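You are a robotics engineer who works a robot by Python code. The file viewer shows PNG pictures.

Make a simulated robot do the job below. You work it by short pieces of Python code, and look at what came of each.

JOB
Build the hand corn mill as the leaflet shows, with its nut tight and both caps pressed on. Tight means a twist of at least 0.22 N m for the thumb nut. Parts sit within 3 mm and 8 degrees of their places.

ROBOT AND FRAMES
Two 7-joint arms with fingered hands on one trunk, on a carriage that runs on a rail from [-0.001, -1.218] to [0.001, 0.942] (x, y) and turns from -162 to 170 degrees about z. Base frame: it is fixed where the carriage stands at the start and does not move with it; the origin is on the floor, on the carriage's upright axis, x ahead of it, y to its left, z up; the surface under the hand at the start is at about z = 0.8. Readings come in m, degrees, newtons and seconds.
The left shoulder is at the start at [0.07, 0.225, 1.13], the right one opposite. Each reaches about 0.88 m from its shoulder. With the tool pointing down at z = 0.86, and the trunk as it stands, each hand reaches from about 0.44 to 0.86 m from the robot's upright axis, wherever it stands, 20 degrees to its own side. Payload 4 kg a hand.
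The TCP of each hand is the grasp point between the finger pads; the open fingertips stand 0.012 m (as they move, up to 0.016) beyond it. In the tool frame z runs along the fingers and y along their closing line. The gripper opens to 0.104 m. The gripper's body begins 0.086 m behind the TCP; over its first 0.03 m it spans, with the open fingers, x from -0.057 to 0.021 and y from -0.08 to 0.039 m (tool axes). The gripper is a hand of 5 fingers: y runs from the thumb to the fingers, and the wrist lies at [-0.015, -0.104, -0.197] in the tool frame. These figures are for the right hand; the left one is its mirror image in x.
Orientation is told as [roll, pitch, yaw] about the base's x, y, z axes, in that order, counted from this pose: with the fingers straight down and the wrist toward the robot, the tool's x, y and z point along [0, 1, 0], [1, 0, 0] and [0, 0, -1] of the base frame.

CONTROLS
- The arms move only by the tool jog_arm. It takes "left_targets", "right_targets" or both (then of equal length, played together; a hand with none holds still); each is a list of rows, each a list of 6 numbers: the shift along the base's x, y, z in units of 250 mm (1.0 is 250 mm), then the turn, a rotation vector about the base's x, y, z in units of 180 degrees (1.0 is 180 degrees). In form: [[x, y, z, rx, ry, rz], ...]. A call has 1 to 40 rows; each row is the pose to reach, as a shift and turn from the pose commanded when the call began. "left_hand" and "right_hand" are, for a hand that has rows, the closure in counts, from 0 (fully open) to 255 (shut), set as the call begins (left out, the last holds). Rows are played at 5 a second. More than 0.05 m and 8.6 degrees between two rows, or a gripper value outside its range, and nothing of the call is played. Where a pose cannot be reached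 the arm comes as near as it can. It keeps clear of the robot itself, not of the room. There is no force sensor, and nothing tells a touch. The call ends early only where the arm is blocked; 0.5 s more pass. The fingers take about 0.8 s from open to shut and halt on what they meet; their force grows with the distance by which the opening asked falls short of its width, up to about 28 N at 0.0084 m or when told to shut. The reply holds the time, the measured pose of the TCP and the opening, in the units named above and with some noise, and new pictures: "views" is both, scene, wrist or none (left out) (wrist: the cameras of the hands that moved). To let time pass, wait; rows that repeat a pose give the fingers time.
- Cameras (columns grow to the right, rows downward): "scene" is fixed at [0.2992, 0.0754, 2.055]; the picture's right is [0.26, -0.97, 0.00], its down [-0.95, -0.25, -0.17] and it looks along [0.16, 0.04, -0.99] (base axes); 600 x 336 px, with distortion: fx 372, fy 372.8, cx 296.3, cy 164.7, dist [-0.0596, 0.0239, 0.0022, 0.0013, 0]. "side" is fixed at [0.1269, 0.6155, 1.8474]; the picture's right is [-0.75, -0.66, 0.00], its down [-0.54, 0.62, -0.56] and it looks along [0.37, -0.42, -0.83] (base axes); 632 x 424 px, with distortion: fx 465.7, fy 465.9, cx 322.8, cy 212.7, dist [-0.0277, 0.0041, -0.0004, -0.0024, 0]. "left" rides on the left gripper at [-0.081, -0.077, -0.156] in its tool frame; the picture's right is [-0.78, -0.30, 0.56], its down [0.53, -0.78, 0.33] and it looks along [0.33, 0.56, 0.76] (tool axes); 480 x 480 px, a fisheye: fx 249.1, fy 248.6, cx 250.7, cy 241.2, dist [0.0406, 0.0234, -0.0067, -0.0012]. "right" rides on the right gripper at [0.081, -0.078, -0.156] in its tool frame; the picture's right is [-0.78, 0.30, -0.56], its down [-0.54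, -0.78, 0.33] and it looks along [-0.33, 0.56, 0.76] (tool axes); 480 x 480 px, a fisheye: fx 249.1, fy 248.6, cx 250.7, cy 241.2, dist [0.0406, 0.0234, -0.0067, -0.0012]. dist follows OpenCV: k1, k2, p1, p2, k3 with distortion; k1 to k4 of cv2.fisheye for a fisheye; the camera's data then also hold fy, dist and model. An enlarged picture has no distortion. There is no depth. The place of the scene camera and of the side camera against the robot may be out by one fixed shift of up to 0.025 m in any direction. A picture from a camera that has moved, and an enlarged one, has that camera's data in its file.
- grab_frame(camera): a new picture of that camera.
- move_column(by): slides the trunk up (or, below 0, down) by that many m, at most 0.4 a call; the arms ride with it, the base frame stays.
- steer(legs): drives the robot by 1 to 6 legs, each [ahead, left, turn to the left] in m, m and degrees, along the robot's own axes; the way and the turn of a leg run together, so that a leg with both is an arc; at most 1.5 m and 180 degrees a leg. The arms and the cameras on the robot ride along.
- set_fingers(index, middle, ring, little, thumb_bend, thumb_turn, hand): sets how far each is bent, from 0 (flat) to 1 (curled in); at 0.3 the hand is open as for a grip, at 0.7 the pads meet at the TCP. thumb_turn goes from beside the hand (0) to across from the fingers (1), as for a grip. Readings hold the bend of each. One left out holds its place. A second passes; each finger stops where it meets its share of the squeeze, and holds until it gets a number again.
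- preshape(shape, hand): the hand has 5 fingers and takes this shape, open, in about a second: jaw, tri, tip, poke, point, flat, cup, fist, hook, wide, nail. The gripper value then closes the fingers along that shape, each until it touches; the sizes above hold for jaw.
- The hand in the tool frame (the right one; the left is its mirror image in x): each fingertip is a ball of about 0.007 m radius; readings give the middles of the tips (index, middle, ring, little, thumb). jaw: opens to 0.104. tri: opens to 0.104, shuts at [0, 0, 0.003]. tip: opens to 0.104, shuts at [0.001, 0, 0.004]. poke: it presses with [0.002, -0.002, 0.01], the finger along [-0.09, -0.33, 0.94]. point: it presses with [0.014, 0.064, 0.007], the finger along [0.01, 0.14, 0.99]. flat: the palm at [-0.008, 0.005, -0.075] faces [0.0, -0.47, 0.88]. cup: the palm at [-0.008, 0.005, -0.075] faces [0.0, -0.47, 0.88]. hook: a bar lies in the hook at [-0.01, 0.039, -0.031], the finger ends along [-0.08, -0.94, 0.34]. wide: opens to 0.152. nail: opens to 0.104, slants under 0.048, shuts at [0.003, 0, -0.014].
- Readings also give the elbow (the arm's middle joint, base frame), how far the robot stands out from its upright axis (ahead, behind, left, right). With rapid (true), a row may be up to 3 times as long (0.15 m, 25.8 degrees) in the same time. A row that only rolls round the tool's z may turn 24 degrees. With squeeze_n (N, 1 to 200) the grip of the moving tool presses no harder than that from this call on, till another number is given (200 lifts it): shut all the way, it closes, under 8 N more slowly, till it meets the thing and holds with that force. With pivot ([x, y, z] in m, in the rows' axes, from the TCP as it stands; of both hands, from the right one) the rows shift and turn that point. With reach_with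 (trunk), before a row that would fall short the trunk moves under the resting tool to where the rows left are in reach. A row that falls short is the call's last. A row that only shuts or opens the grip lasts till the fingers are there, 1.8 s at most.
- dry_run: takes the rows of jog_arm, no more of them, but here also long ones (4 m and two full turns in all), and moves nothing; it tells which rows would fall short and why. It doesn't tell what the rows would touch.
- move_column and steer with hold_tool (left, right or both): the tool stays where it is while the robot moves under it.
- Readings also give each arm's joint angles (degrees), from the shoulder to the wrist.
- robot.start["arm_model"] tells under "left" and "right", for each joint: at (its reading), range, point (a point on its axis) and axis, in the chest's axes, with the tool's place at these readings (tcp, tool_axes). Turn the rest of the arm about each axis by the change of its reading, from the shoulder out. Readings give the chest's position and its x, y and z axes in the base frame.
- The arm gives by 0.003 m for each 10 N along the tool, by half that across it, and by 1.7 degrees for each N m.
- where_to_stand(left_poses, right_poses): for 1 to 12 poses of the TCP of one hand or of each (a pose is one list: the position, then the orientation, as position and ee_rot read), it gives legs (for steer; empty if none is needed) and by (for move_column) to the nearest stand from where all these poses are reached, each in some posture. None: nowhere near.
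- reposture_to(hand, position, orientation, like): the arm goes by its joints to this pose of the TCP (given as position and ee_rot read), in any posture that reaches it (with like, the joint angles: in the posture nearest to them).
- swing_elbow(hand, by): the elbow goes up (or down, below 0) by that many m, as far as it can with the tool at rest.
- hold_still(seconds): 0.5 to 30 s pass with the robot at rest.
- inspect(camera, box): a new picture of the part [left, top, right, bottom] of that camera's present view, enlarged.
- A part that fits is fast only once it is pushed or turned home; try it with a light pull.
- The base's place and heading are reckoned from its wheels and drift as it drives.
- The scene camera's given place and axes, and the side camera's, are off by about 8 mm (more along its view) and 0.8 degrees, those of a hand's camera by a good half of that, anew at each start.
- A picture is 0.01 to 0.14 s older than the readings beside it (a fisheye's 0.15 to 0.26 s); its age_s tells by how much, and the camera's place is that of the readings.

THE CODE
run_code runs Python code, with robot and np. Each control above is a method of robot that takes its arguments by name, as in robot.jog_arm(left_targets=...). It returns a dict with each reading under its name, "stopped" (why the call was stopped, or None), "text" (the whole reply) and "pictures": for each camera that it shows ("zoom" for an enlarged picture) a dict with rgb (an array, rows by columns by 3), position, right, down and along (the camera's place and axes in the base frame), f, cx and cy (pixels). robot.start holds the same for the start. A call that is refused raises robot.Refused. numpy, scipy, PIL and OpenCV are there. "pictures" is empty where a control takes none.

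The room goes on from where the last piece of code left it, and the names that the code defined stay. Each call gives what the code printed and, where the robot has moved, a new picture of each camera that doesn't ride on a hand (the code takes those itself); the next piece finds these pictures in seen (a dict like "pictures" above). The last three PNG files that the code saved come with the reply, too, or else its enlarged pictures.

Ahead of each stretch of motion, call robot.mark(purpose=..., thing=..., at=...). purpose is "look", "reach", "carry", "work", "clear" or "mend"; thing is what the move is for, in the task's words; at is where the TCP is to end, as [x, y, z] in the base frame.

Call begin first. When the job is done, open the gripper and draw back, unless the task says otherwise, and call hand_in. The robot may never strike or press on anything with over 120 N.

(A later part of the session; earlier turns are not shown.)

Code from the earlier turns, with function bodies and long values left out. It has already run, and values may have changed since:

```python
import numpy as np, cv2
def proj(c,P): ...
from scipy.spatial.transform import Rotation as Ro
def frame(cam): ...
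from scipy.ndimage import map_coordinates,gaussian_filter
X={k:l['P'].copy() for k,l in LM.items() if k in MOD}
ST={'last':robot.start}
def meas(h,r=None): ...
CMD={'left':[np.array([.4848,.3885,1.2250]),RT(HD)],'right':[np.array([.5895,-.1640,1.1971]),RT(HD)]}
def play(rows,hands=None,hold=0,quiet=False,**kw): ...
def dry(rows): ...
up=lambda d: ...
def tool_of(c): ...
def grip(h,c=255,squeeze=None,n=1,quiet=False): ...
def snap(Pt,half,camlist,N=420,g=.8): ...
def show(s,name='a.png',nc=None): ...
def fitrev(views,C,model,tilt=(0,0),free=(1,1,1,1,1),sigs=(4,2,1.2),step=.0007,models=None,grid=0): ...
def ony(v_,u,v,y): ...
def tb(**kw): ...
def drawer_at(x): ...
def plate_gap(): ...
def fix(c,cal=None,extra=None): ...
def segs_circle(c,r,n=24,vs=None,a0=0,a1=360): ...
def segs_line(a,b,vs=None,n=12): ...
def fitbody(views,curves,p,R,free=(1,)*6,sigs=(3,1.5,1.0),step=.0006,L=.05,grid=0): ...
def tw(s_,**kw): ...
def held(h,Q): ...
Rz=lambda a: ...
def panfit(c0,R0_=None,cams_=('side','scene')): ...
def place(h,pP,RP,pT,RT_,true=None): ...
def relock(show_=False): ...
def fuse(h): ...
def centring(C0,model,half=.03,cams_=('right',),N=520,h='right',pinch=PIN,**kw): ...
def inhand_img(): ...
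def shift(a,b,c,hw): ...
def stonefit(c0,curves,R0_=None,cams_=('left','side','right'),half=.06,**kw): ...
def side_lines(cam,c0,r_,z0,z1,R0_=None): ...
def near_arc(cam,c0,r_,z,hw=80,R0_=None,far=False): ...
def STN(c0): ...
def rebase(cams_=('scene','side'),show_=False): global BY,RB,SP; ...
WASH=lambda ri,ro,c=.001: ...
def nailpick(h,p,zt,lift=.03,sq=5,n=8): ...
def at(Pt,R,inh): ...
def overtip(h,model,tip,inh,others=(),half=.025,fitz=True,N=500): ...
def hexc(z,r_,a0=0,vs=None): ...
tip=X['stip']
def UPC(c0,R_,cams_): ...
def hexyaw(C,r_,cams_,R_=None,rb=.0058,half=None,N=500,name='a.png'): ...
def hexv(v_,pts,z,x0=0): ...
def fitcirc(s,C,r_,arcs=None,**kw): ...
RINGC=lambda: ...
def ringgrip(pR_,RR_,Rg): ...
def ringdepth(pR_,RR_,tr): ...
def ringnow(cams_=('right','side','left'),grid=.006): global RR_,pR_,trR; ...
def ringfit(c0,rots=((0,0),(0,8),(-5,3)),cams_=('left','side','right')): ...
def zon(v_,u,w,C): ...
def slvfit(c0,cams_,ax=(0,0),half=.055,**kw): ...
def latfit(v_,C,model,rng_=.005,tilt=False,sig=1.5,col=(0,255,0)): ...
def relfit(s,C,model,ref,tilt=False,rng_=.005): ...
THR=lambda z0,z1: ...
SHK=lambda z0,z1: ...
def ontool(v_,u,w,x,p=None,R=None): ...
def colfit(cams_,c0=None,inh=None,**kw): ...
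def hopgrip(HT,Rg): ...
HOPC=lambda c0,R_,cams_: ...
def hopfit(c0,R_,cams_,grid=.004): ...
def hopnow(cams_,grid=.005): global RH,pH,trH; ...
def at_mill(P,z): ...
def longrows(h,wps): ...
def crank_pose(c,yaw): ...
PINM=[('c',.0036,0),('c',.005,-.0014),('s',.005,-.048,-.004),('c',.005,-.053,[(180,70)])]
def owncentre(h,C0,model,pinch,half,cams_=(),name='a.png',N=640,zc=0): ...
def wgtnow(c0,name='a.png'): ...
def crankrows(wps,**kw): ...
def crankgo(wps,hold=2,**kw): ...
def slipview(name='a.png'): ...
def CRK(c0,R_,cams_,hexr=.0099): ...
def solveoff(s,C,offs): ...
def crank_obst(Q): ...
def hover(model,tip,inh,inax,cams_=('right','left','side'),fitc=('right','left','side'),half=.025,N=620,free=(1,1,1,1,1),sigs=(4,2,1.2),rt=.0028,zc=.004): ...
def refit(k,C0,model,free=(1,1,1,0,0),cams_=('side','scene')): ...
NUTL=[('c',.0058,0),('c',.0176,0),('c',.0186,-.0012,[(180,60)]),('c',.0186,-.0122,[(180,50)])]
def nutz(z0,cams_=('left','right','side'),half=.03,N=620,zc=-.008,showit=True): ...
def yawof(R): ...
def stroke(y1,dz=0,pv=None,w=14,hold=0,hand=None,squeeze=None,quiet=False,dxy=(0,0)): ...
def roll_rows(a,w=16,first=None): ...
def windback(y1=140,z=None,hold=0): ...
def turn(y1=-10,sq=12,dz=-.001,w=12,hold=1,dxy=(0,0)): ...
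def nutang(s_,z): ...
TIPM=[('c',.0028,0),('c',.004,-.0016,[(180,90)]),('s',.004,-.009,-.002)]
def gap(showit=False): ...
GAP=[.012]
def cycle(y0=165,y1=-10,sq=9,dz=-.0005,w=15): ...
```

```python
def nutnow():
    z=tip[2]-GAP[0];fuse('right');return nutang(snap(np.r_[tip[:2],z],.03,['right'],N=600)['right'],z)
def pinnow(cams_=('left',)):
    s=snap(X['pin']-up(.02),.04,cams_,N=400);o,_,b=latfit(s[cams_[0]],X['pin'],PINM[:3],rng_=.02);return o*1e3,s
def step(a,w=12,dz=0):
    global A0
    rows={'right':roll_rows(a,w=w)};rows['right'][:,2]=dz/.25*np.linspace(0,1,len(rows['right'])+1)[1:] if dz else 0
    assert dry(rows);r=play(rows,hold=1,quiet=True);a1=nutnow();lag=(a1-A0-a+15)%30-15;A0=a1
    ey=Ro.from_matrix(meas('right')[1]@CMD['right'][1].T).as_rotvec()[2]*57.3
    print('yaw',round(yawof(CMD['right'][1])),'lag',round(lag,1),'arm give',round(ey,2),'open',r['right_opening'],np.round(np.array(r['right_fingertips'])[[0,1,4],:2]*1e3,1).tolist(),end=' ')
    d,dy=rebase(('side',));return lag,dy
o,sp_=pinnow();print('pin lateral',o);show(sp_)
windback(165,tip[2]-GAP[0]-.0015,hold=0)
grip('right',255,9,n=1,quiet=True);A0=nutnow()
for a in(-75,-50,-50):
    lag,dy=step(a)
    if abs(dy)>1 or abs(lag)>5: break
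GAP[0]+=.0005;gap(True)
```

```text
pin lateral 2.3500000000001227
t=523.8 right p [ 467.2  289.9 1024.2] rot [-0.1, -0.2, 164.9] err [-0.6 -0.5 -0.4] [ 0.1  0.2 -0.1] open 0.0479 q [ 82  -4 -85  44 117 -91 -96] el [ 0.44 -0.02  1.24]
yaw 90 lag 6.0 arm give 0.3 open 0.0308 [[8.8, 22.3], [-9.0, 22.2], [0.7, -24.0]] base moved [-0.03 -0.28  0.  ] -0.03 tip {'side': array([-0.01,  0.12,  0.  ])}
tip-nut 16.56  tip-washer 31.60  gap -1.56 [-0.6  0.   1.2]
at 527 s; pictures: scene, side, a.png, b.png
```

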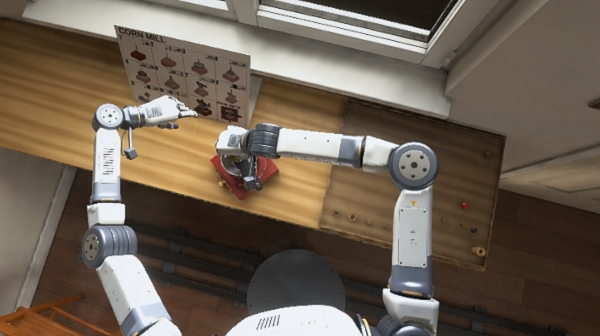

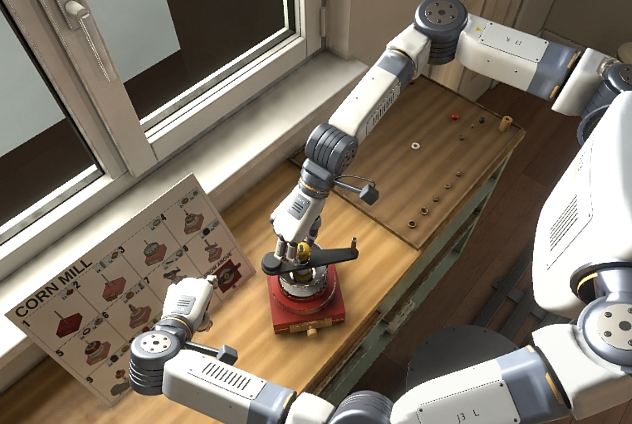

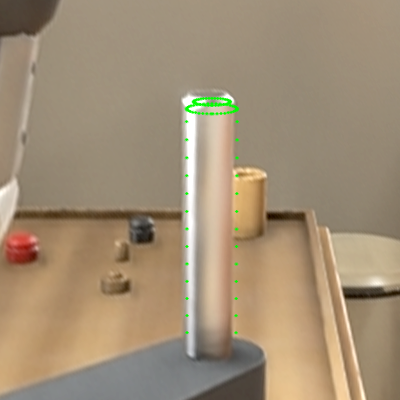

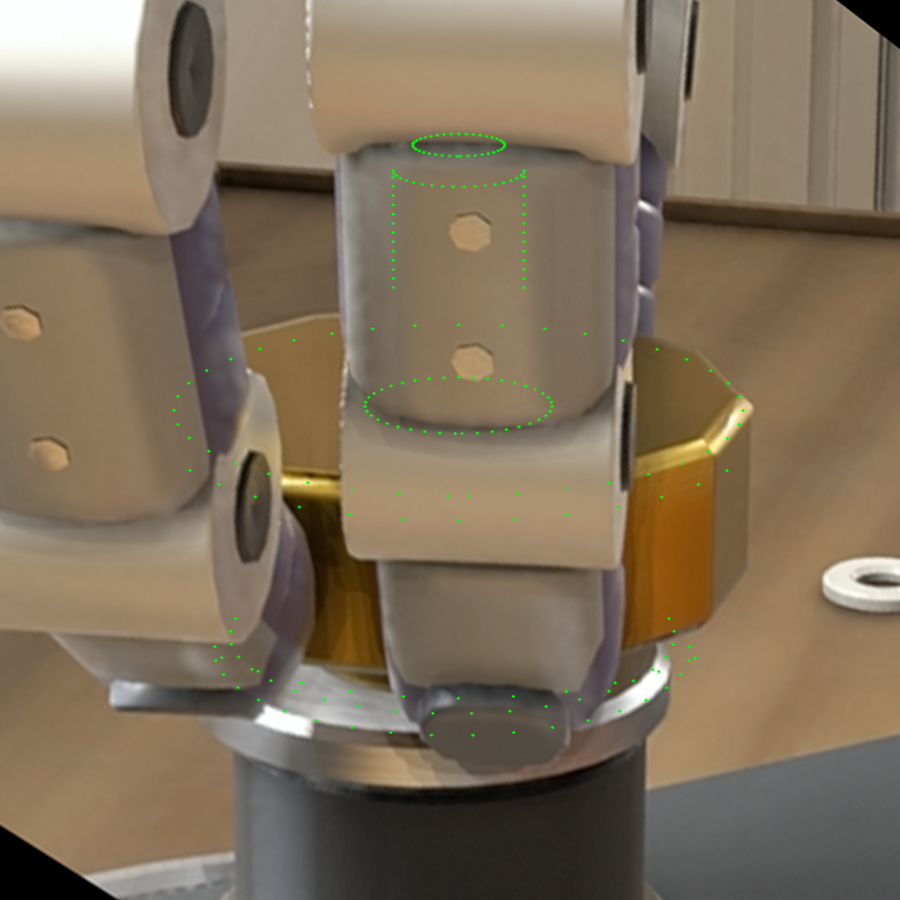

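```python
GAP[0]=.0146;A0=nutnow();print(A0)
lag,dy=step(-40,w=10);print(A0)
s=snap(np.r_[tip[:2],1.02],.03,['left','right','side'],N=600);show(s);print(pinnow()[0])
```

```text
15.0
yaw 50 lag -1.5 arm give -0.2 open 0.031 [[9.3, 20.4], [-9.0, 22.2], [-1.4, -23.6]] base moved [-0.06 -0.28  0.  ] -0.06 tip {'side': array([-0.05,  0.12,  0.  ])}
3.5
1.300000000000117
at 529 s; pictures: scene, side, a.png
```

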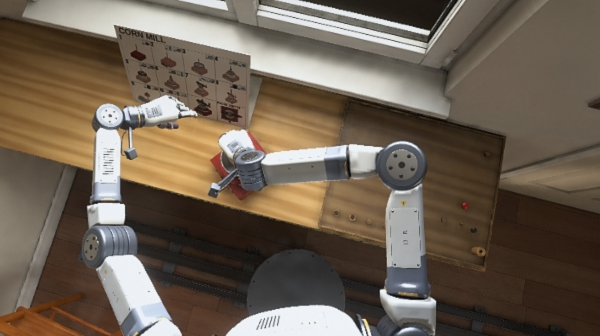

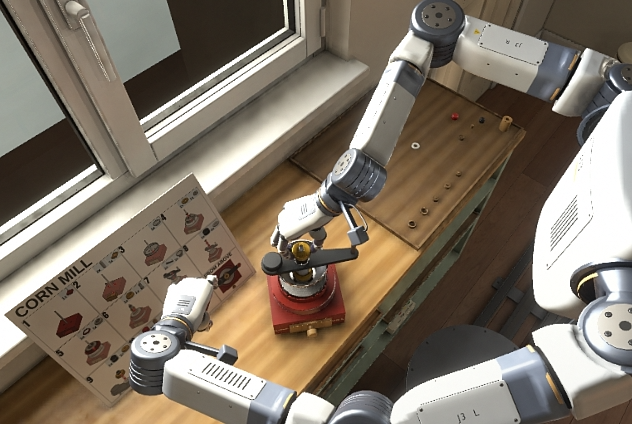

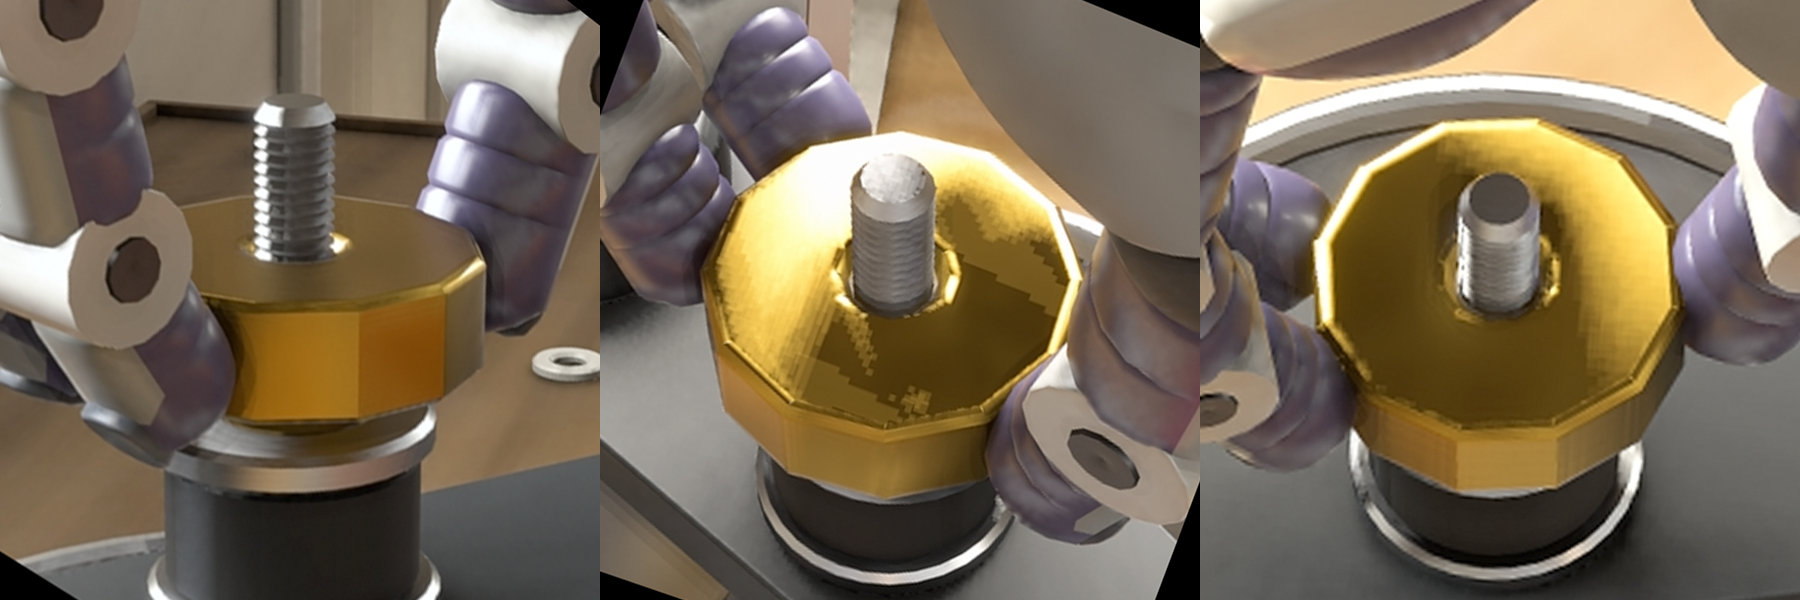

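```python
for a in(-35,-25):
    lag,dy=step(a,w=10)
    if abs(dy)>1 or abs(lag)>5: break
gap(True);print(pinnow()[0])
```

```text
yaw 15 lag 1.0 arm give 0.2 open 0.0309 [[9.3, 20.4], [-9.0, 22.2], [-1.4, -23.6]] base moved [-0.02 -0.28  0.  ] -0.03 tip {'side': array([-0.04,  0.14,  0.  ])}
yaw -10 lag -0.5 arm give 0.1 open 0.0307 [[9.3, 20.4], [-8.4, 20.9], [-0.3, -24.8]] base moved [-0.02 -0.29  0.  ] -0.04 tip {'side': array([-0.92,  2.85,  0.  ])}
tip-nut 15.01  tip-washer 31.89  gap 0.28 [-0.1  0.  -0.4]
2.050000000000121
at 532 s; pictures: scene, side, b.png
```

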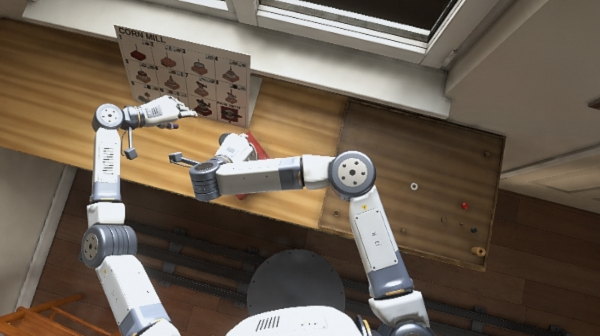

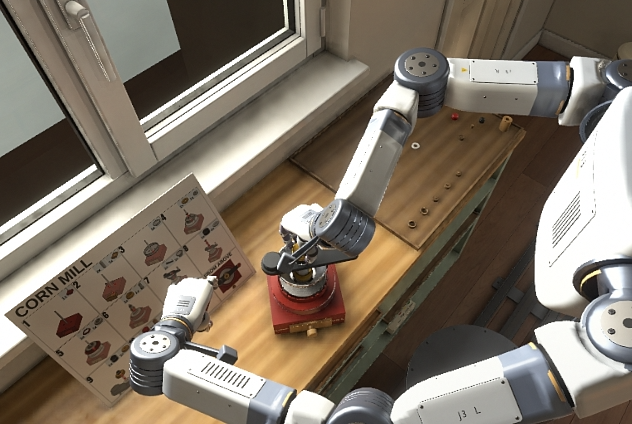

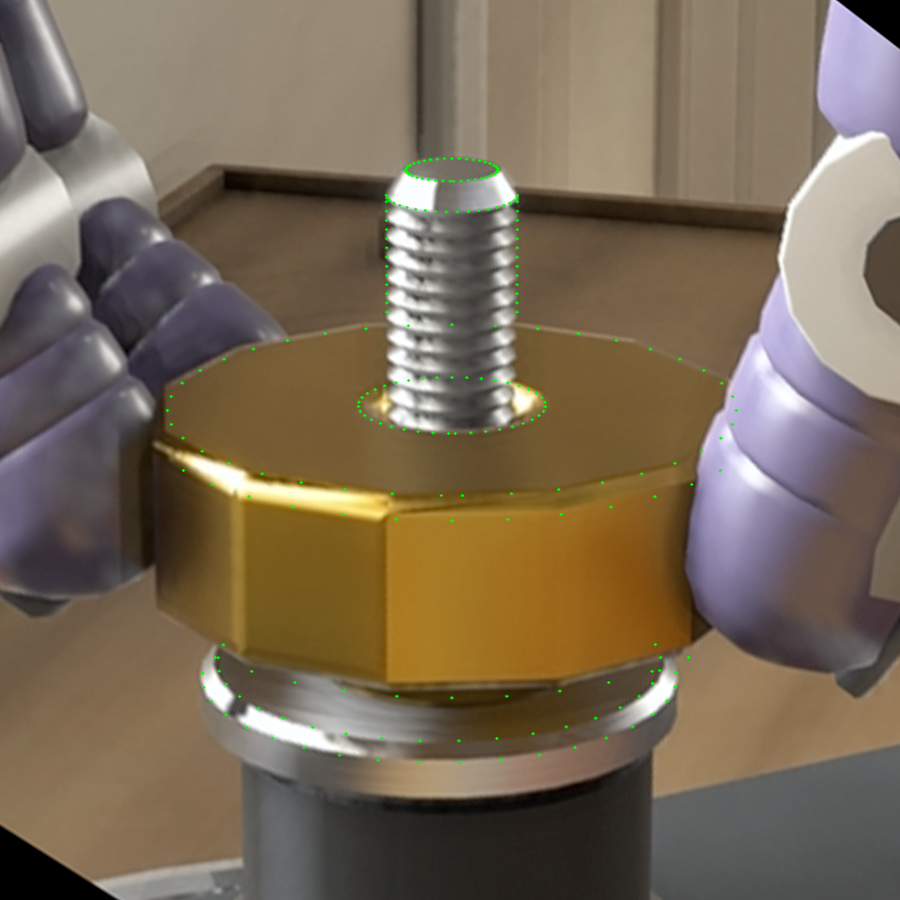

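```python
windback(165,tip[2]-GAP[0]-.0012,hold=0)
grip('right',255,12,n=2,quiet=True);A0=nutnow();print(A0);cum=0
for a in(-25,)*7:
    lag,dy=step(a,w=10);cum+=lag
    if abs(dy)>.7 or abs(lag)>5 or cum>7: break
s=snap(np.r_[tip[:2],1.02],.03,['left','right','scene'],N=600);show(s);print(pinnow()[0])
```

```text
t=536.5 right p [ 467.2  290.1 1023. ] rot [0.1, -0.3, 165.2] err [-0.6 -0.3 -1.1] [-0.   0.3  0.2] open 0.0482 q [ 81  -4 -85  43 116 -91 -96] el [ 0.44 -0.01  1.24]
1.0
yaw 140 lag 8.5 arm give 0.0 open 0.0304 [[8.9, 21.9], [-9.3, 22.0], [-2.0, -23.4]] base moved [ 0.03 -0.27  0.  ] -0.02 tip {'side': array([-2.75,  1.07,  0.  ])}
2.200000000000122
at 540 s; pictures: scene, side, a.png
```

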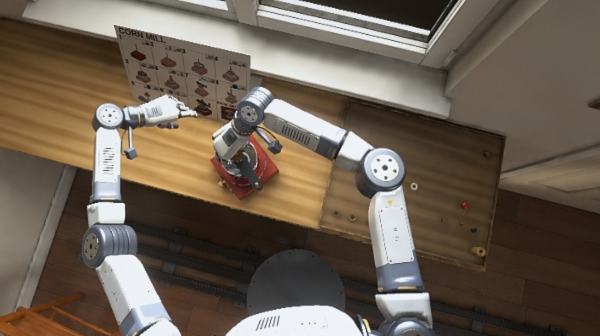

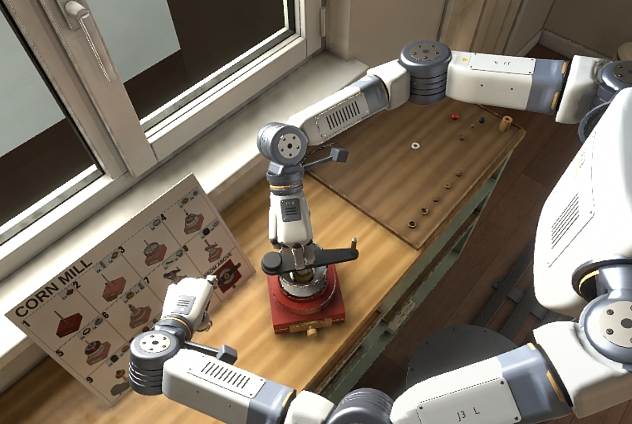

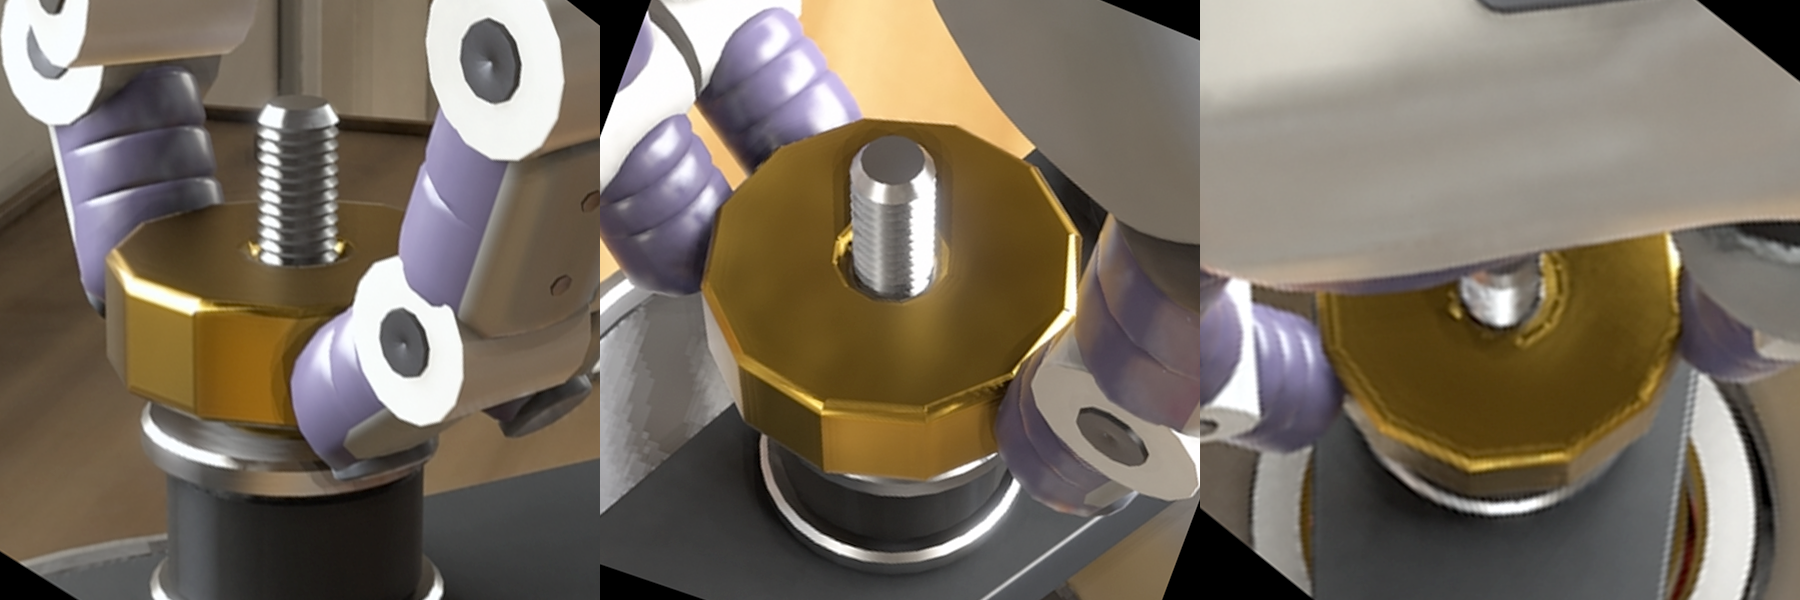

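```python
cum=0
for a in(-20,)*7:
    lag,dy=step(a,w=10);cum+=lag
    if abs(dy)>.7 or abs(lag)>5 or cum>7: break
s=snap(np.r_[tip[:2],1.02],.03,['left','right','side'],N=600);show(s);print(pinnow()[0])
```

```text
yaw 120 lag -4.5 arm give 0.3 open 0.0303 [[8.9, 21.9], [-9.4, 21.4], [1.3, -22.9]] base moved [ 0.08 -0.29  0.  ] 0.04 tip {'side': array([1.95, 2.32, 0.  ])}
yaw 100 lag 3.0 arm give 0.2 open 0.0303 [[8.9, 21.9], [-9.4, 21.4], [-0.4, -22.9]] base moved [ 0.03 -0.31  0.  ] -0.02 tip {'side': array([-0.04,  0.12,  0.  ])}
yaw 80 lag 2.0 arm give 0.2 open 0.03 [[8.9, 21.9], [-9.4, 21.4], [0.2, -24.3]] base moved [ 0.   -0.26  0.  ] -0.01 tip {'side': array([0.01, 0.12, 0.  ])}
yaw 60 lag 9.0 arm give 0.2 open 0.0298 [[8.9, 21.9], [-9.4, 21.4], [-1.5, -24.2]] base moved [ 0.05 -0.32  0.  ] -0.0 tip {'side': array([-0.03,  0.12,  0.  ])}
3.4000000000001287
at 544 s; pictures: scene, side, a.png
```

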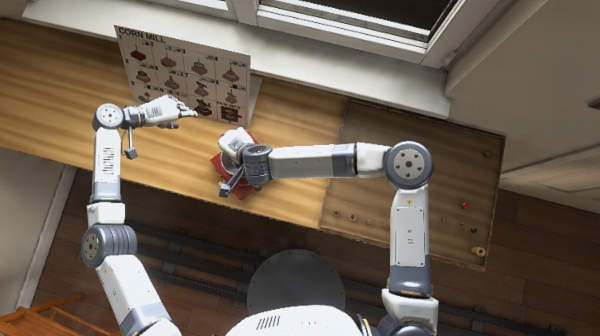

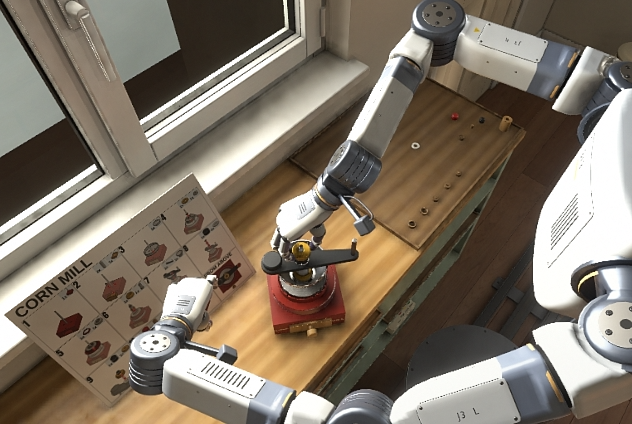

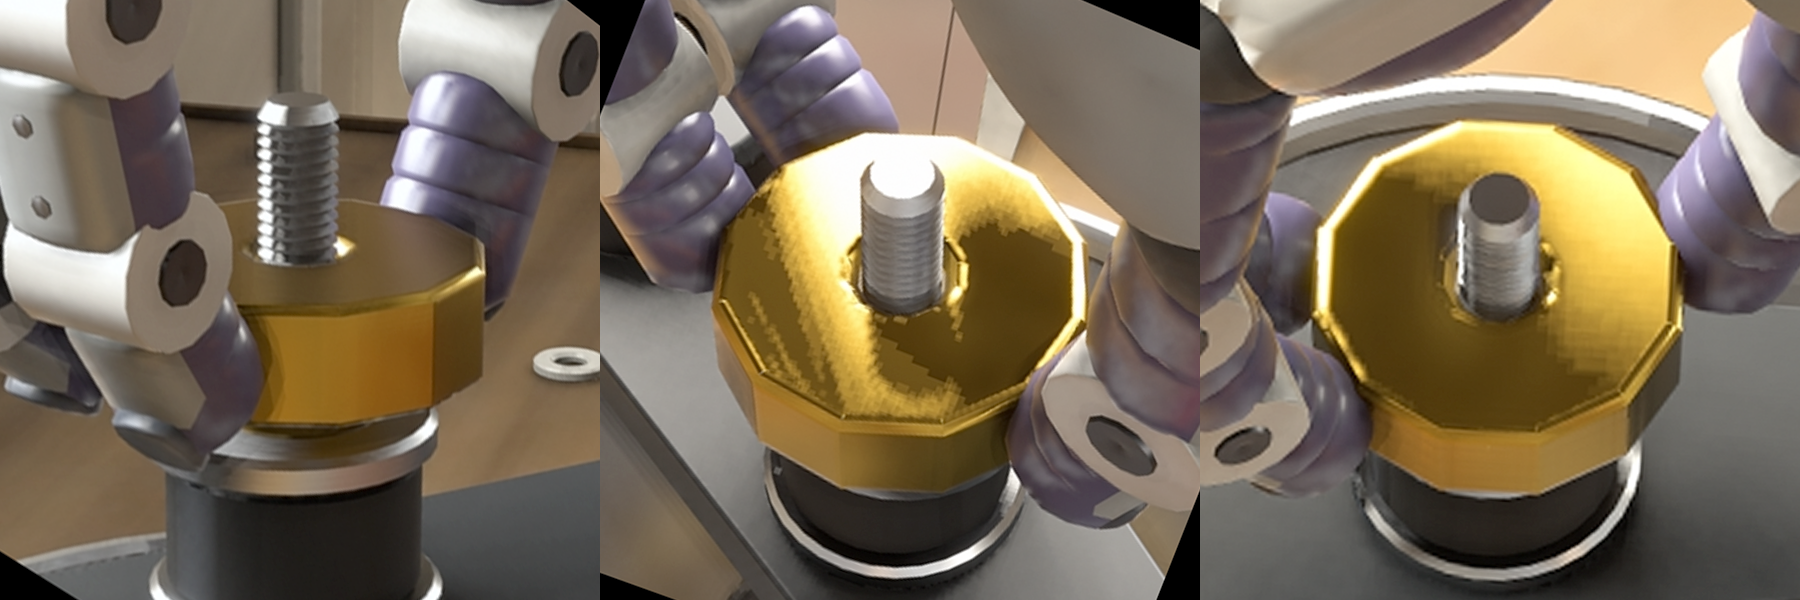

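```python
r=grip('right',255,26,n=2,quiet=True);a=nutnow();print('before',A0,'after squeeze',a,r['right_opening'],np.round(np.array(r['right_fingertips'])[[0,1,4]]*1e3,1).tolist());A0=a
lag,dy=step(-14,w=6);print(A0)
s=snap(np.r_[tip[:2],1.02],.03,['left','right','side'],N=600);show(s);print(pinnow()[0])
```

```text
before 4.0 after squeeze 29.0 0.0256 [[9.1, 20.7, 4.7], [-8.3, 19.8, 2.7], [-1.1, -22.7, 2.6]]
yaw 46 lag -1.5 arm give 0.6 open 0.0251 [[9.1, 20.7], [-9.9, 20.3], [-1.1, -22.7]] base moved [-0.01 -0.32  0.  ] -0.06 tip {'side': array([-0.03,  0.13,  0.  ])}
13.5
4.300000000000134
at 546 s; pictures: scene, side, a.png
```

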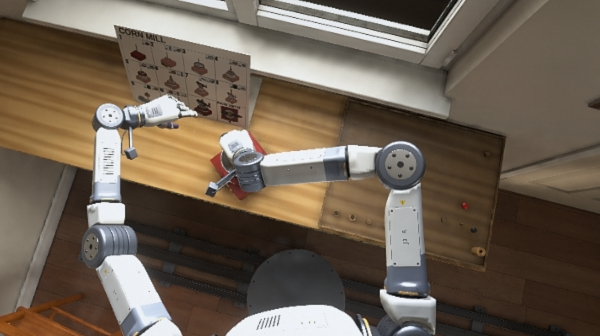

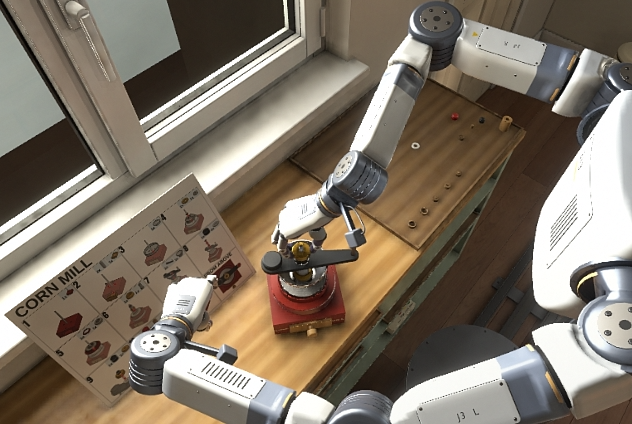

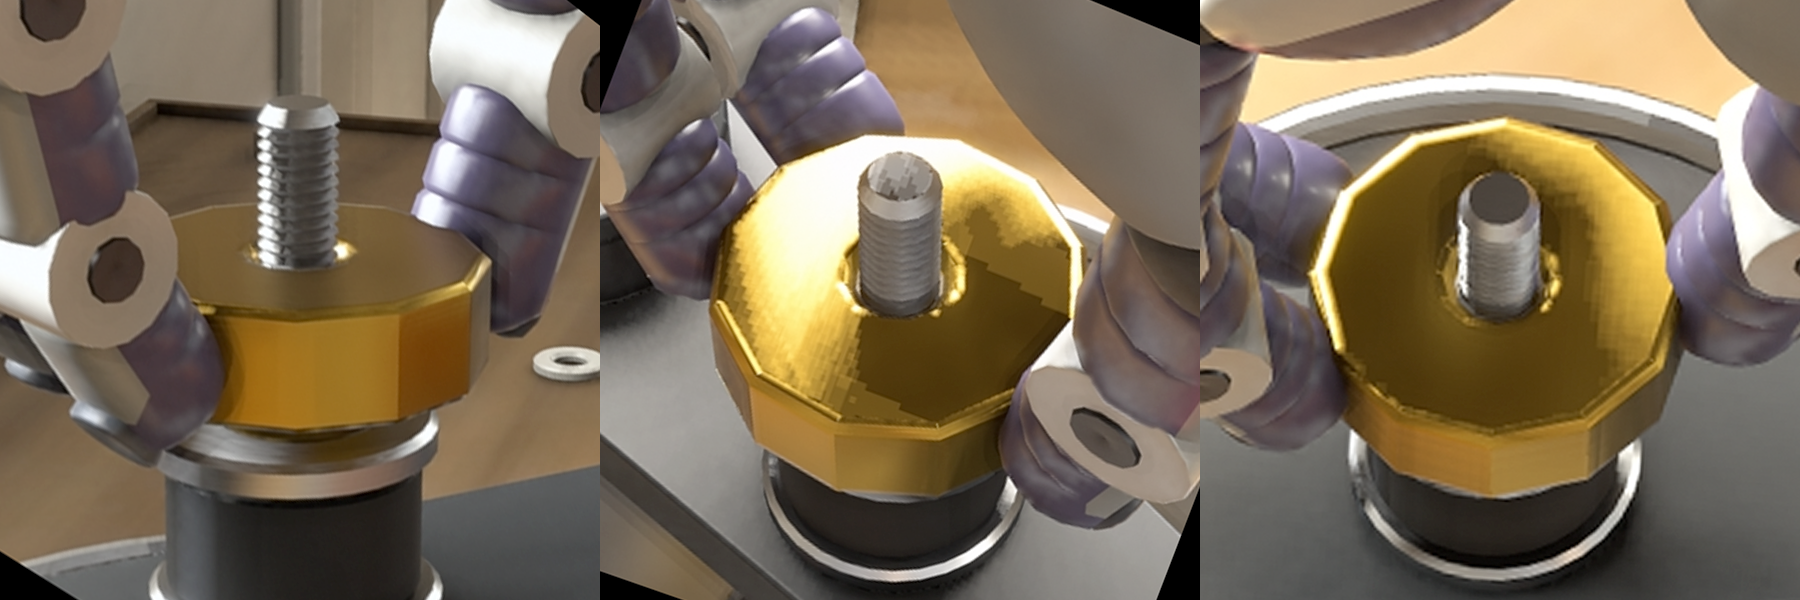

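```python
def pinhead(showit=False,cams_=('side',)):
    s=snap(X['pin']-up(.015),.035,cams_,N=500);C,_=fitrev(s,X['pin'],PINM,free=(1,1,0,0,0),sigs=(6,3,1.5),grid=.008);d=C[:2]-tip[:2]
    if showit: show(s,'b.png')
    print('pin',np.round(C,4),'r',round(np.linalg.norm(d)*1e3,1),'heading',round(np.degrees(np.arctan2(d[1],d[0])),1));return C
def give(n=8):
    v=[Ro.from_matrix(tool_of(frame('right'))[1]@CMD['right'][1].T).as_rotvec()[2]*57.3 for i in range(n)];return round(np.mean(v),2),round(np.std(v),2)
pinhead(True);print(give())
for i in range(2):
    lag,dy=step(-14,w=6);print(A0,give(),pinnow()[0])
    if abs(dy)>.7 or abs(lag)>8: break
s=snap(np.r_[tip[:2],1.02],.03,['left','right','side'],N=600);show(s);pinhead(True)
```

```text
pin [0.4074 0.1965 1.0393] r 111.8 heading -122.7
(np.float64(0.56), np.float64(0.0))
yaw 32 lag -2.5 arm give 0.6 open 0.0249 [[9.1, 20.7], [-9.9, 20.3], [-1.1, -22.7]] base moved [ 0.09 -0.28  0.  ] 0.06 tip {'side': array([-0.04,  0.14,  0.  ])}
27.0 (np.float64(0.68), np.float64(0.0)) 5.200000000000139
yaw 18 lag 3.5 arm give 0.4 open 0.0246 [[9.1, 20.7], [-8.1, 19.8], [-1.1, -22.7]] base moved [ 0.02 -0.29  0.  ] -0.02 tip {'side': array([-0.04,  0.15,  0.  ])}
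16.5 (np.float64(0.14), np.float64(0.0)) 5.200000000000139
pin [0.3962 0.2128 1.0393] r 105.8 heading -132.6
at 548 s; pictures: scene, side, a.png, b.png
```

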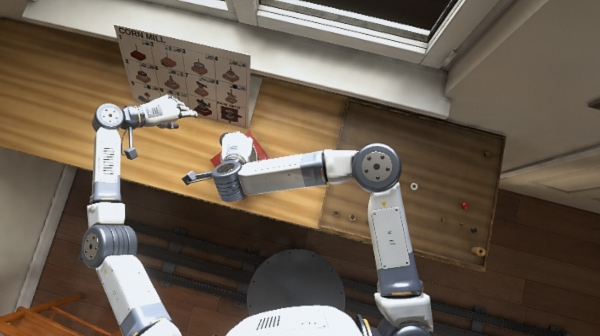

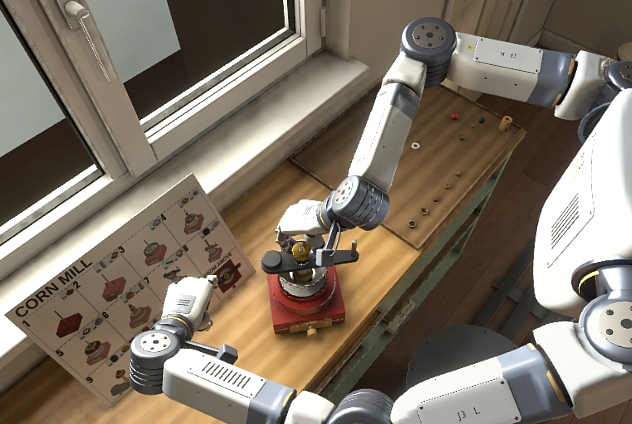

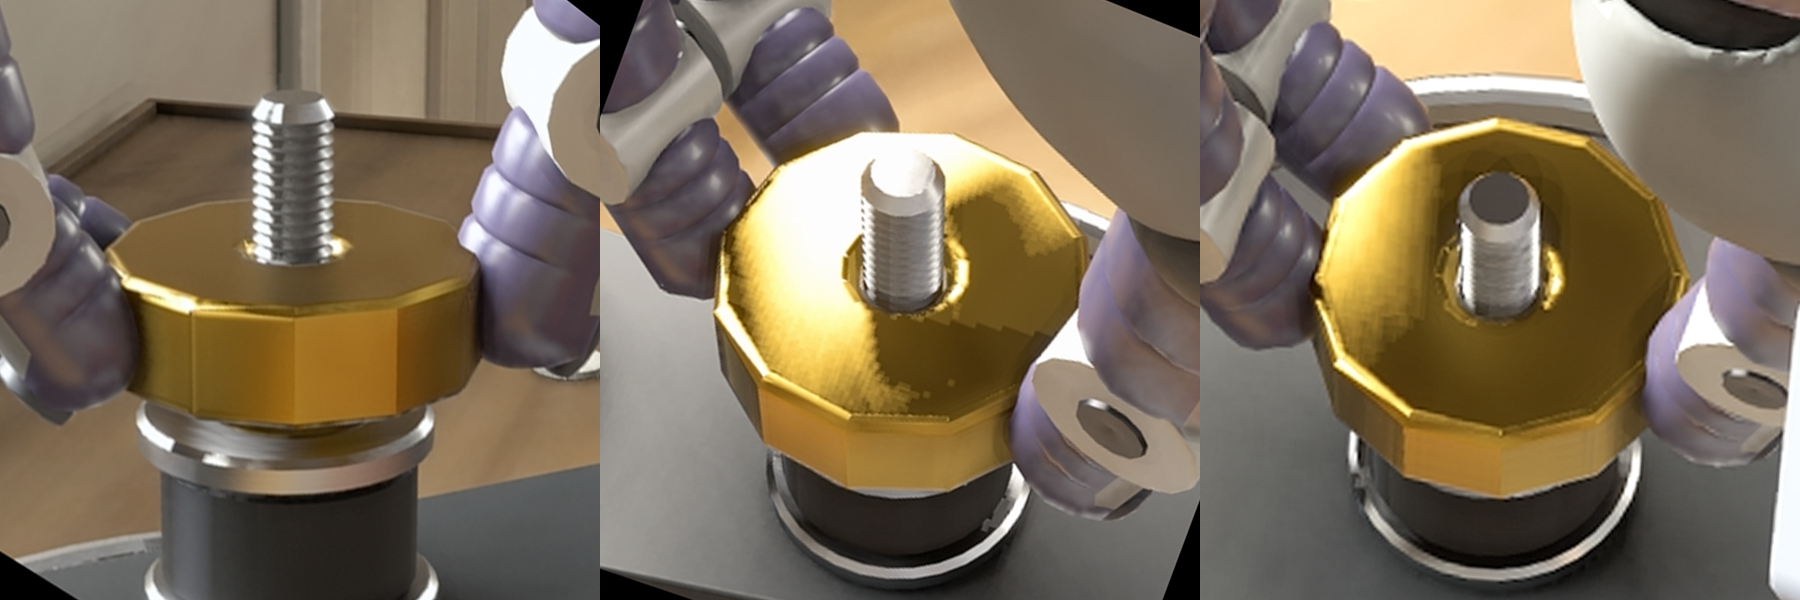

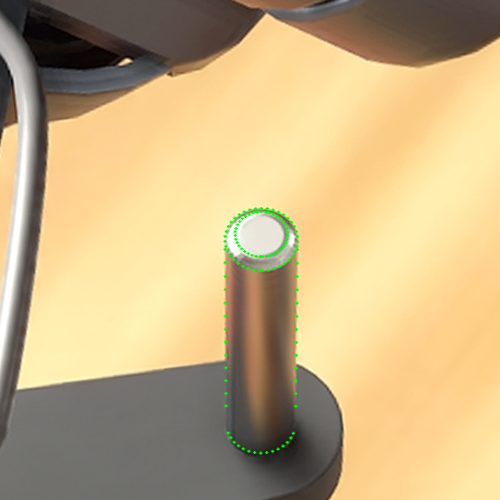

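```python
X['pin']=np.array([.3962,.2128,1.0393]);p0_=pinnow()[0]
for i in range(2):
    lag,dy=step(-14,w=6);print(A0,give(1),pinnow()[0]-p0_)
    if abs(dy)>.7 or abs(lag)>8: break
s=snap(np.r_[tip[:2],1.02],.03,['left','right','side'],N=600);show(s);pinhead(False);GAP[0]=.0155;gap(True)
```

```text
yaw 4 lag -13.5 arm give 0.7 open 0.0245 [[9.1, 20.7], [-9.0, 20.2], [-1.1, -22.7]] base moved [-0.05 -0.31  0.  ] -0.1 tip {'side': array([-0.03,  0.12,  0.  ])}
19.0 (np.float64(0.6), np.float64(0.0)) -1.3500000000000072
pin [0.3954 0.2136 1.0393] r 105.7 heading -133.2
tip-nut 15.54  tip-washer 31.34  gap -0.79 [ 0.4  0.  -0.2]
at 549 s; pictures: scene, side, a.png, b.png
```

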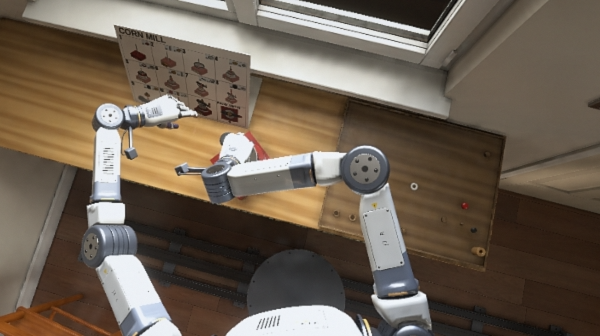

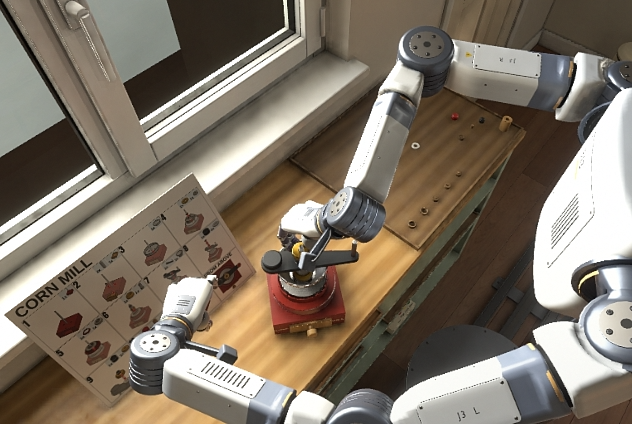

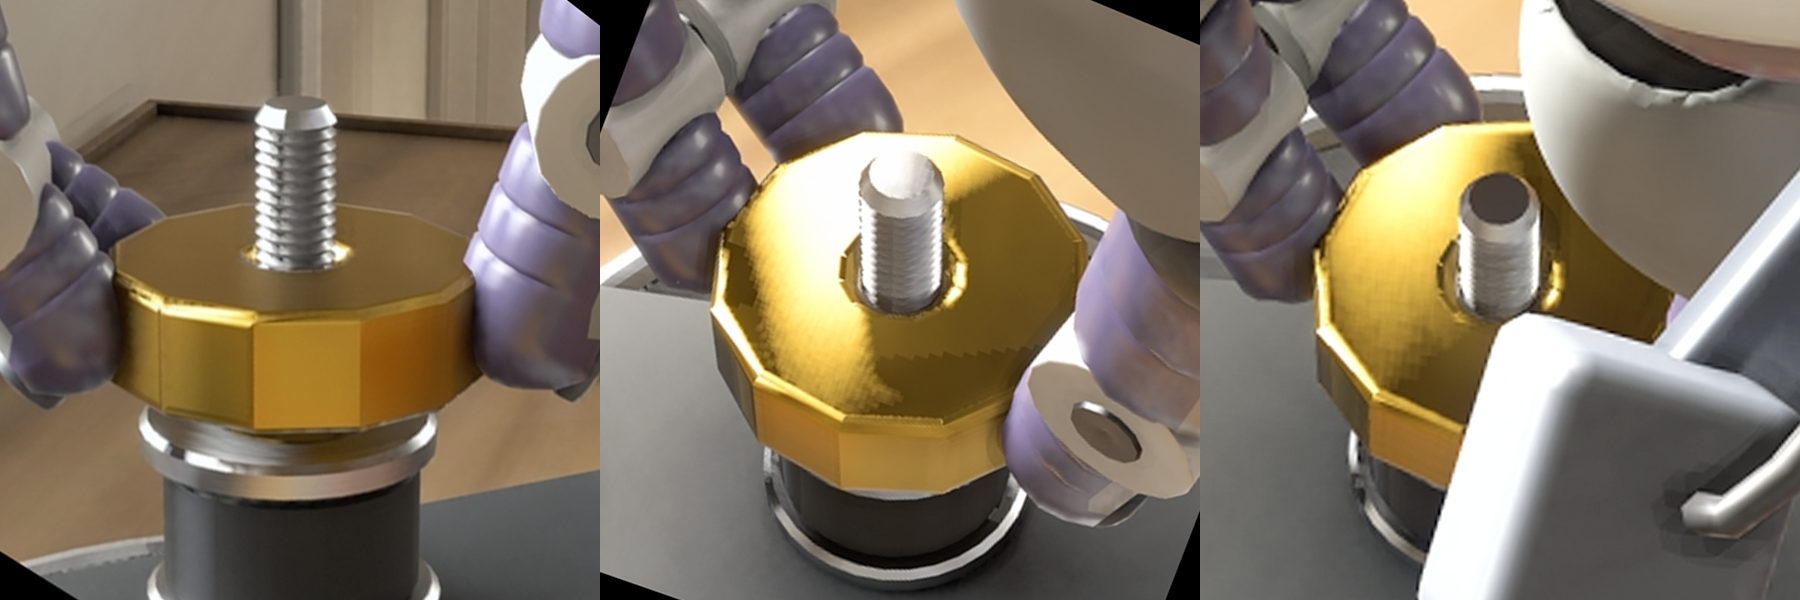

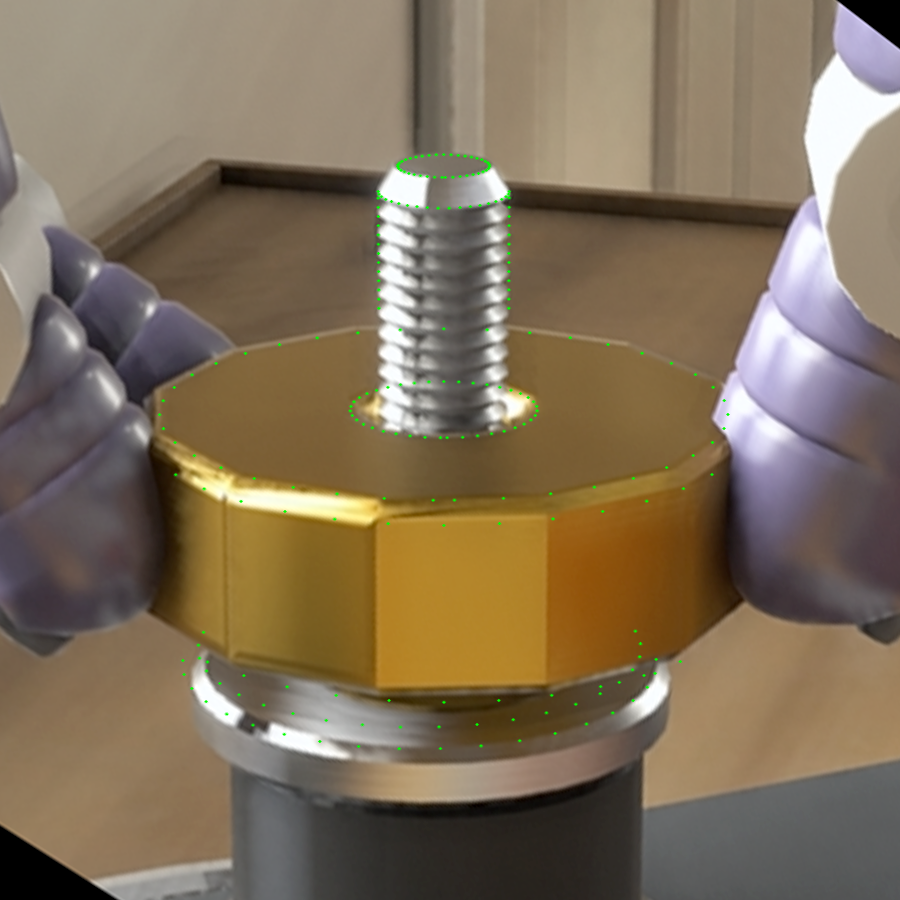

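```python
def nutleft(showit=False):
    s=snap(np.r_[tip[:2],1.022],.028,['left'],N=900);v=s['left']
    T,_=fitrev(s,tip,TIPM,free=(1,0,1,0,0),sigs=(4,2,1.3),step=.0003)
    g=np.sqrt(v['rgb'].astype(float)+4);G=sum(gaussian_filter(g[...,i],1.5,order=(0,1))**2 for i in range(3))**.5
    d=v['position']-T;az=np.degrees(np.arctan2(d[1],d[0]));best=[]
    for a in np.arange(0,30,.25):
        A=np.array([x for x in a+30*np.arange(12) if abs(x-az)<32]);sc=[]
        for x in A:
            Q=np.c_[np.tile(T[:2]+.019*np.array([np.cos(np.radians(x)),np.sin(np.radians(x))]),(12,1)),T[2]-GAP[0]-np.linspace(.003,.0095,12)]
            sc.append(np.sqrt(map_coordinates(G,proj(v,Q).T[::-1],order=1).mean()))
        best.append((np.mean(sc),a))
    return max(best)[1]
b0=nutleft();print(b0)
lag,dy=step(-14,w=6);b1=nutleft();print('left angle',b1,'turned',(b0-b1)%30,give(1))
s=snap(np.r_[tip[:2],1.02],.03,['left','right'],N=600);show(s);print(pinnow()[0]-p0_)
```

```text
4.75
yaw -10 lag 0.5 arm give 0.7 open 0.0245 [[10.0, 19.2], [-8.6, 21.2], [5.8, -22.8]] base moved [-0.01 -0.3   0.  ] -0.04 tip {'side': array([-1.02,  2.9 ,  0.  ])}
left angle 3.75 turned 1.0 (np.float64(0.5), np.float64(0.0))
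-0.4500000000000024
at 550 s; pictures: scene, side, a.png
```

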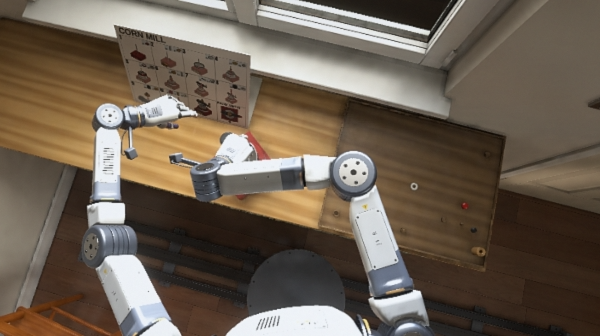

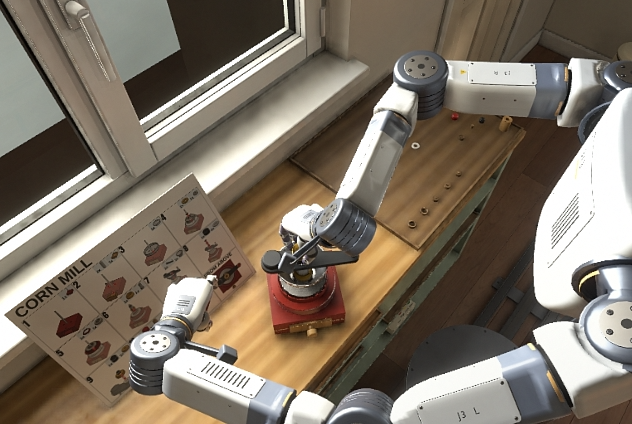

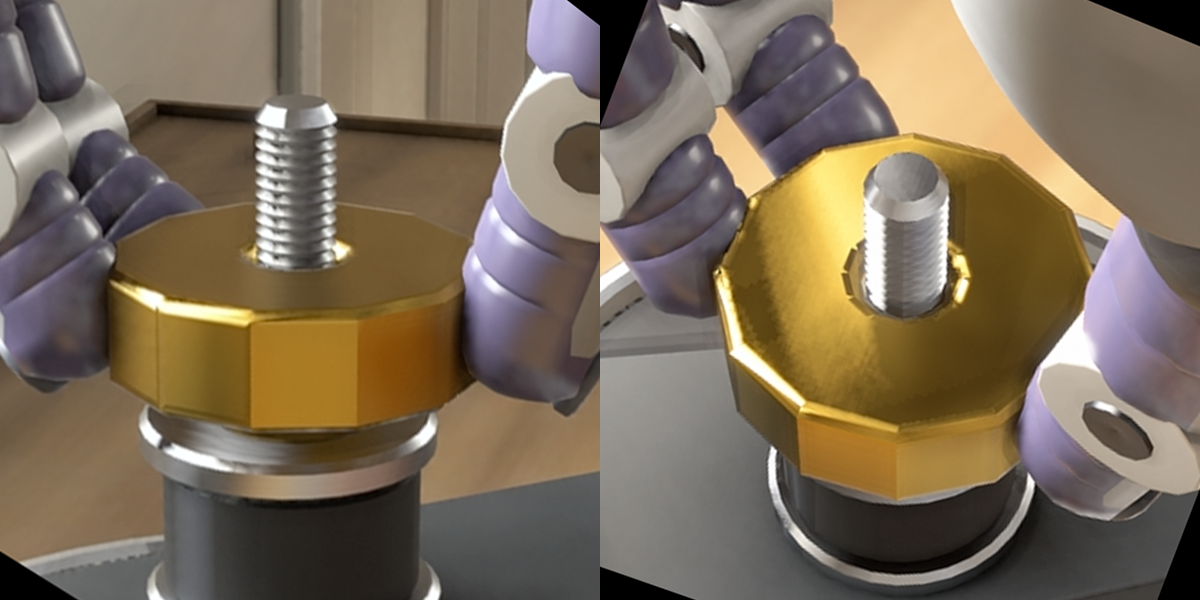

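```python
print(ST['last']['right_bend'])
def yerr(): return round(Ro.from_matrix(meas('right')[1]@CMD['right'][1].T).as_rotvec()[2]*57.3,2),round(give(1)[0],2),np.round(ST['last']['right_joint angles'],1).tolist()
print(yerr())
rows={'right':roll_rows(-9,w=4)};assert dry(rows)
r=play(rows,{'right':255},squeeze_n=200);print(yerr(),r['right_bend'],np.round(np.array(r['right_fingertips'])[[0,1,4]]*1e3,1).tolist())
b2=nutleft();print('left angle',b2,'turned',(b1-b2+15)%30-15);rebase(('side',))
s=snap(np.r_[tip[:2],1.02],.03,['left','right'],N=600);show(s)
```

```text
[0.6, 0.6, 1.0, 1.0, 0.58, 0.98]
(np.float64(0.7), np.float64(0.5), [84.1, -4.0, -95.2, 81.9, 52.1, -101.7, 116.2])
t=551.2 right p [ 475.3  291.  1022.5] rot [0.4, -0.4, -19.0] err [ 7.5  0.6 -1.6] [ 0.2 -0.5  0. ] open 0.0118 q [  83   -6  -94   77   53 -106  122] el [ 0.44 -0.    1.25]
(np.float64(0.0), np.float64(-0.22), [83.2, -6.5, -94.0, 76.7, 52.6, -106.1, 121.7]) [0.67, 0.67, 1.0, 1.0, 0.74, 0.96] [[6.6, 11.7, 2.9], [-9.0, 13.7, 3.2], [13.7, 8.5, -7.7]]
left angle 7.5 turned -3.75
base moved [ 0.   -0.33  0.  ] -0.07 tip {'side': array([ 1.93, -2.49,  0.  ])}
at 551 s; pictures: scene, side, a.png
```

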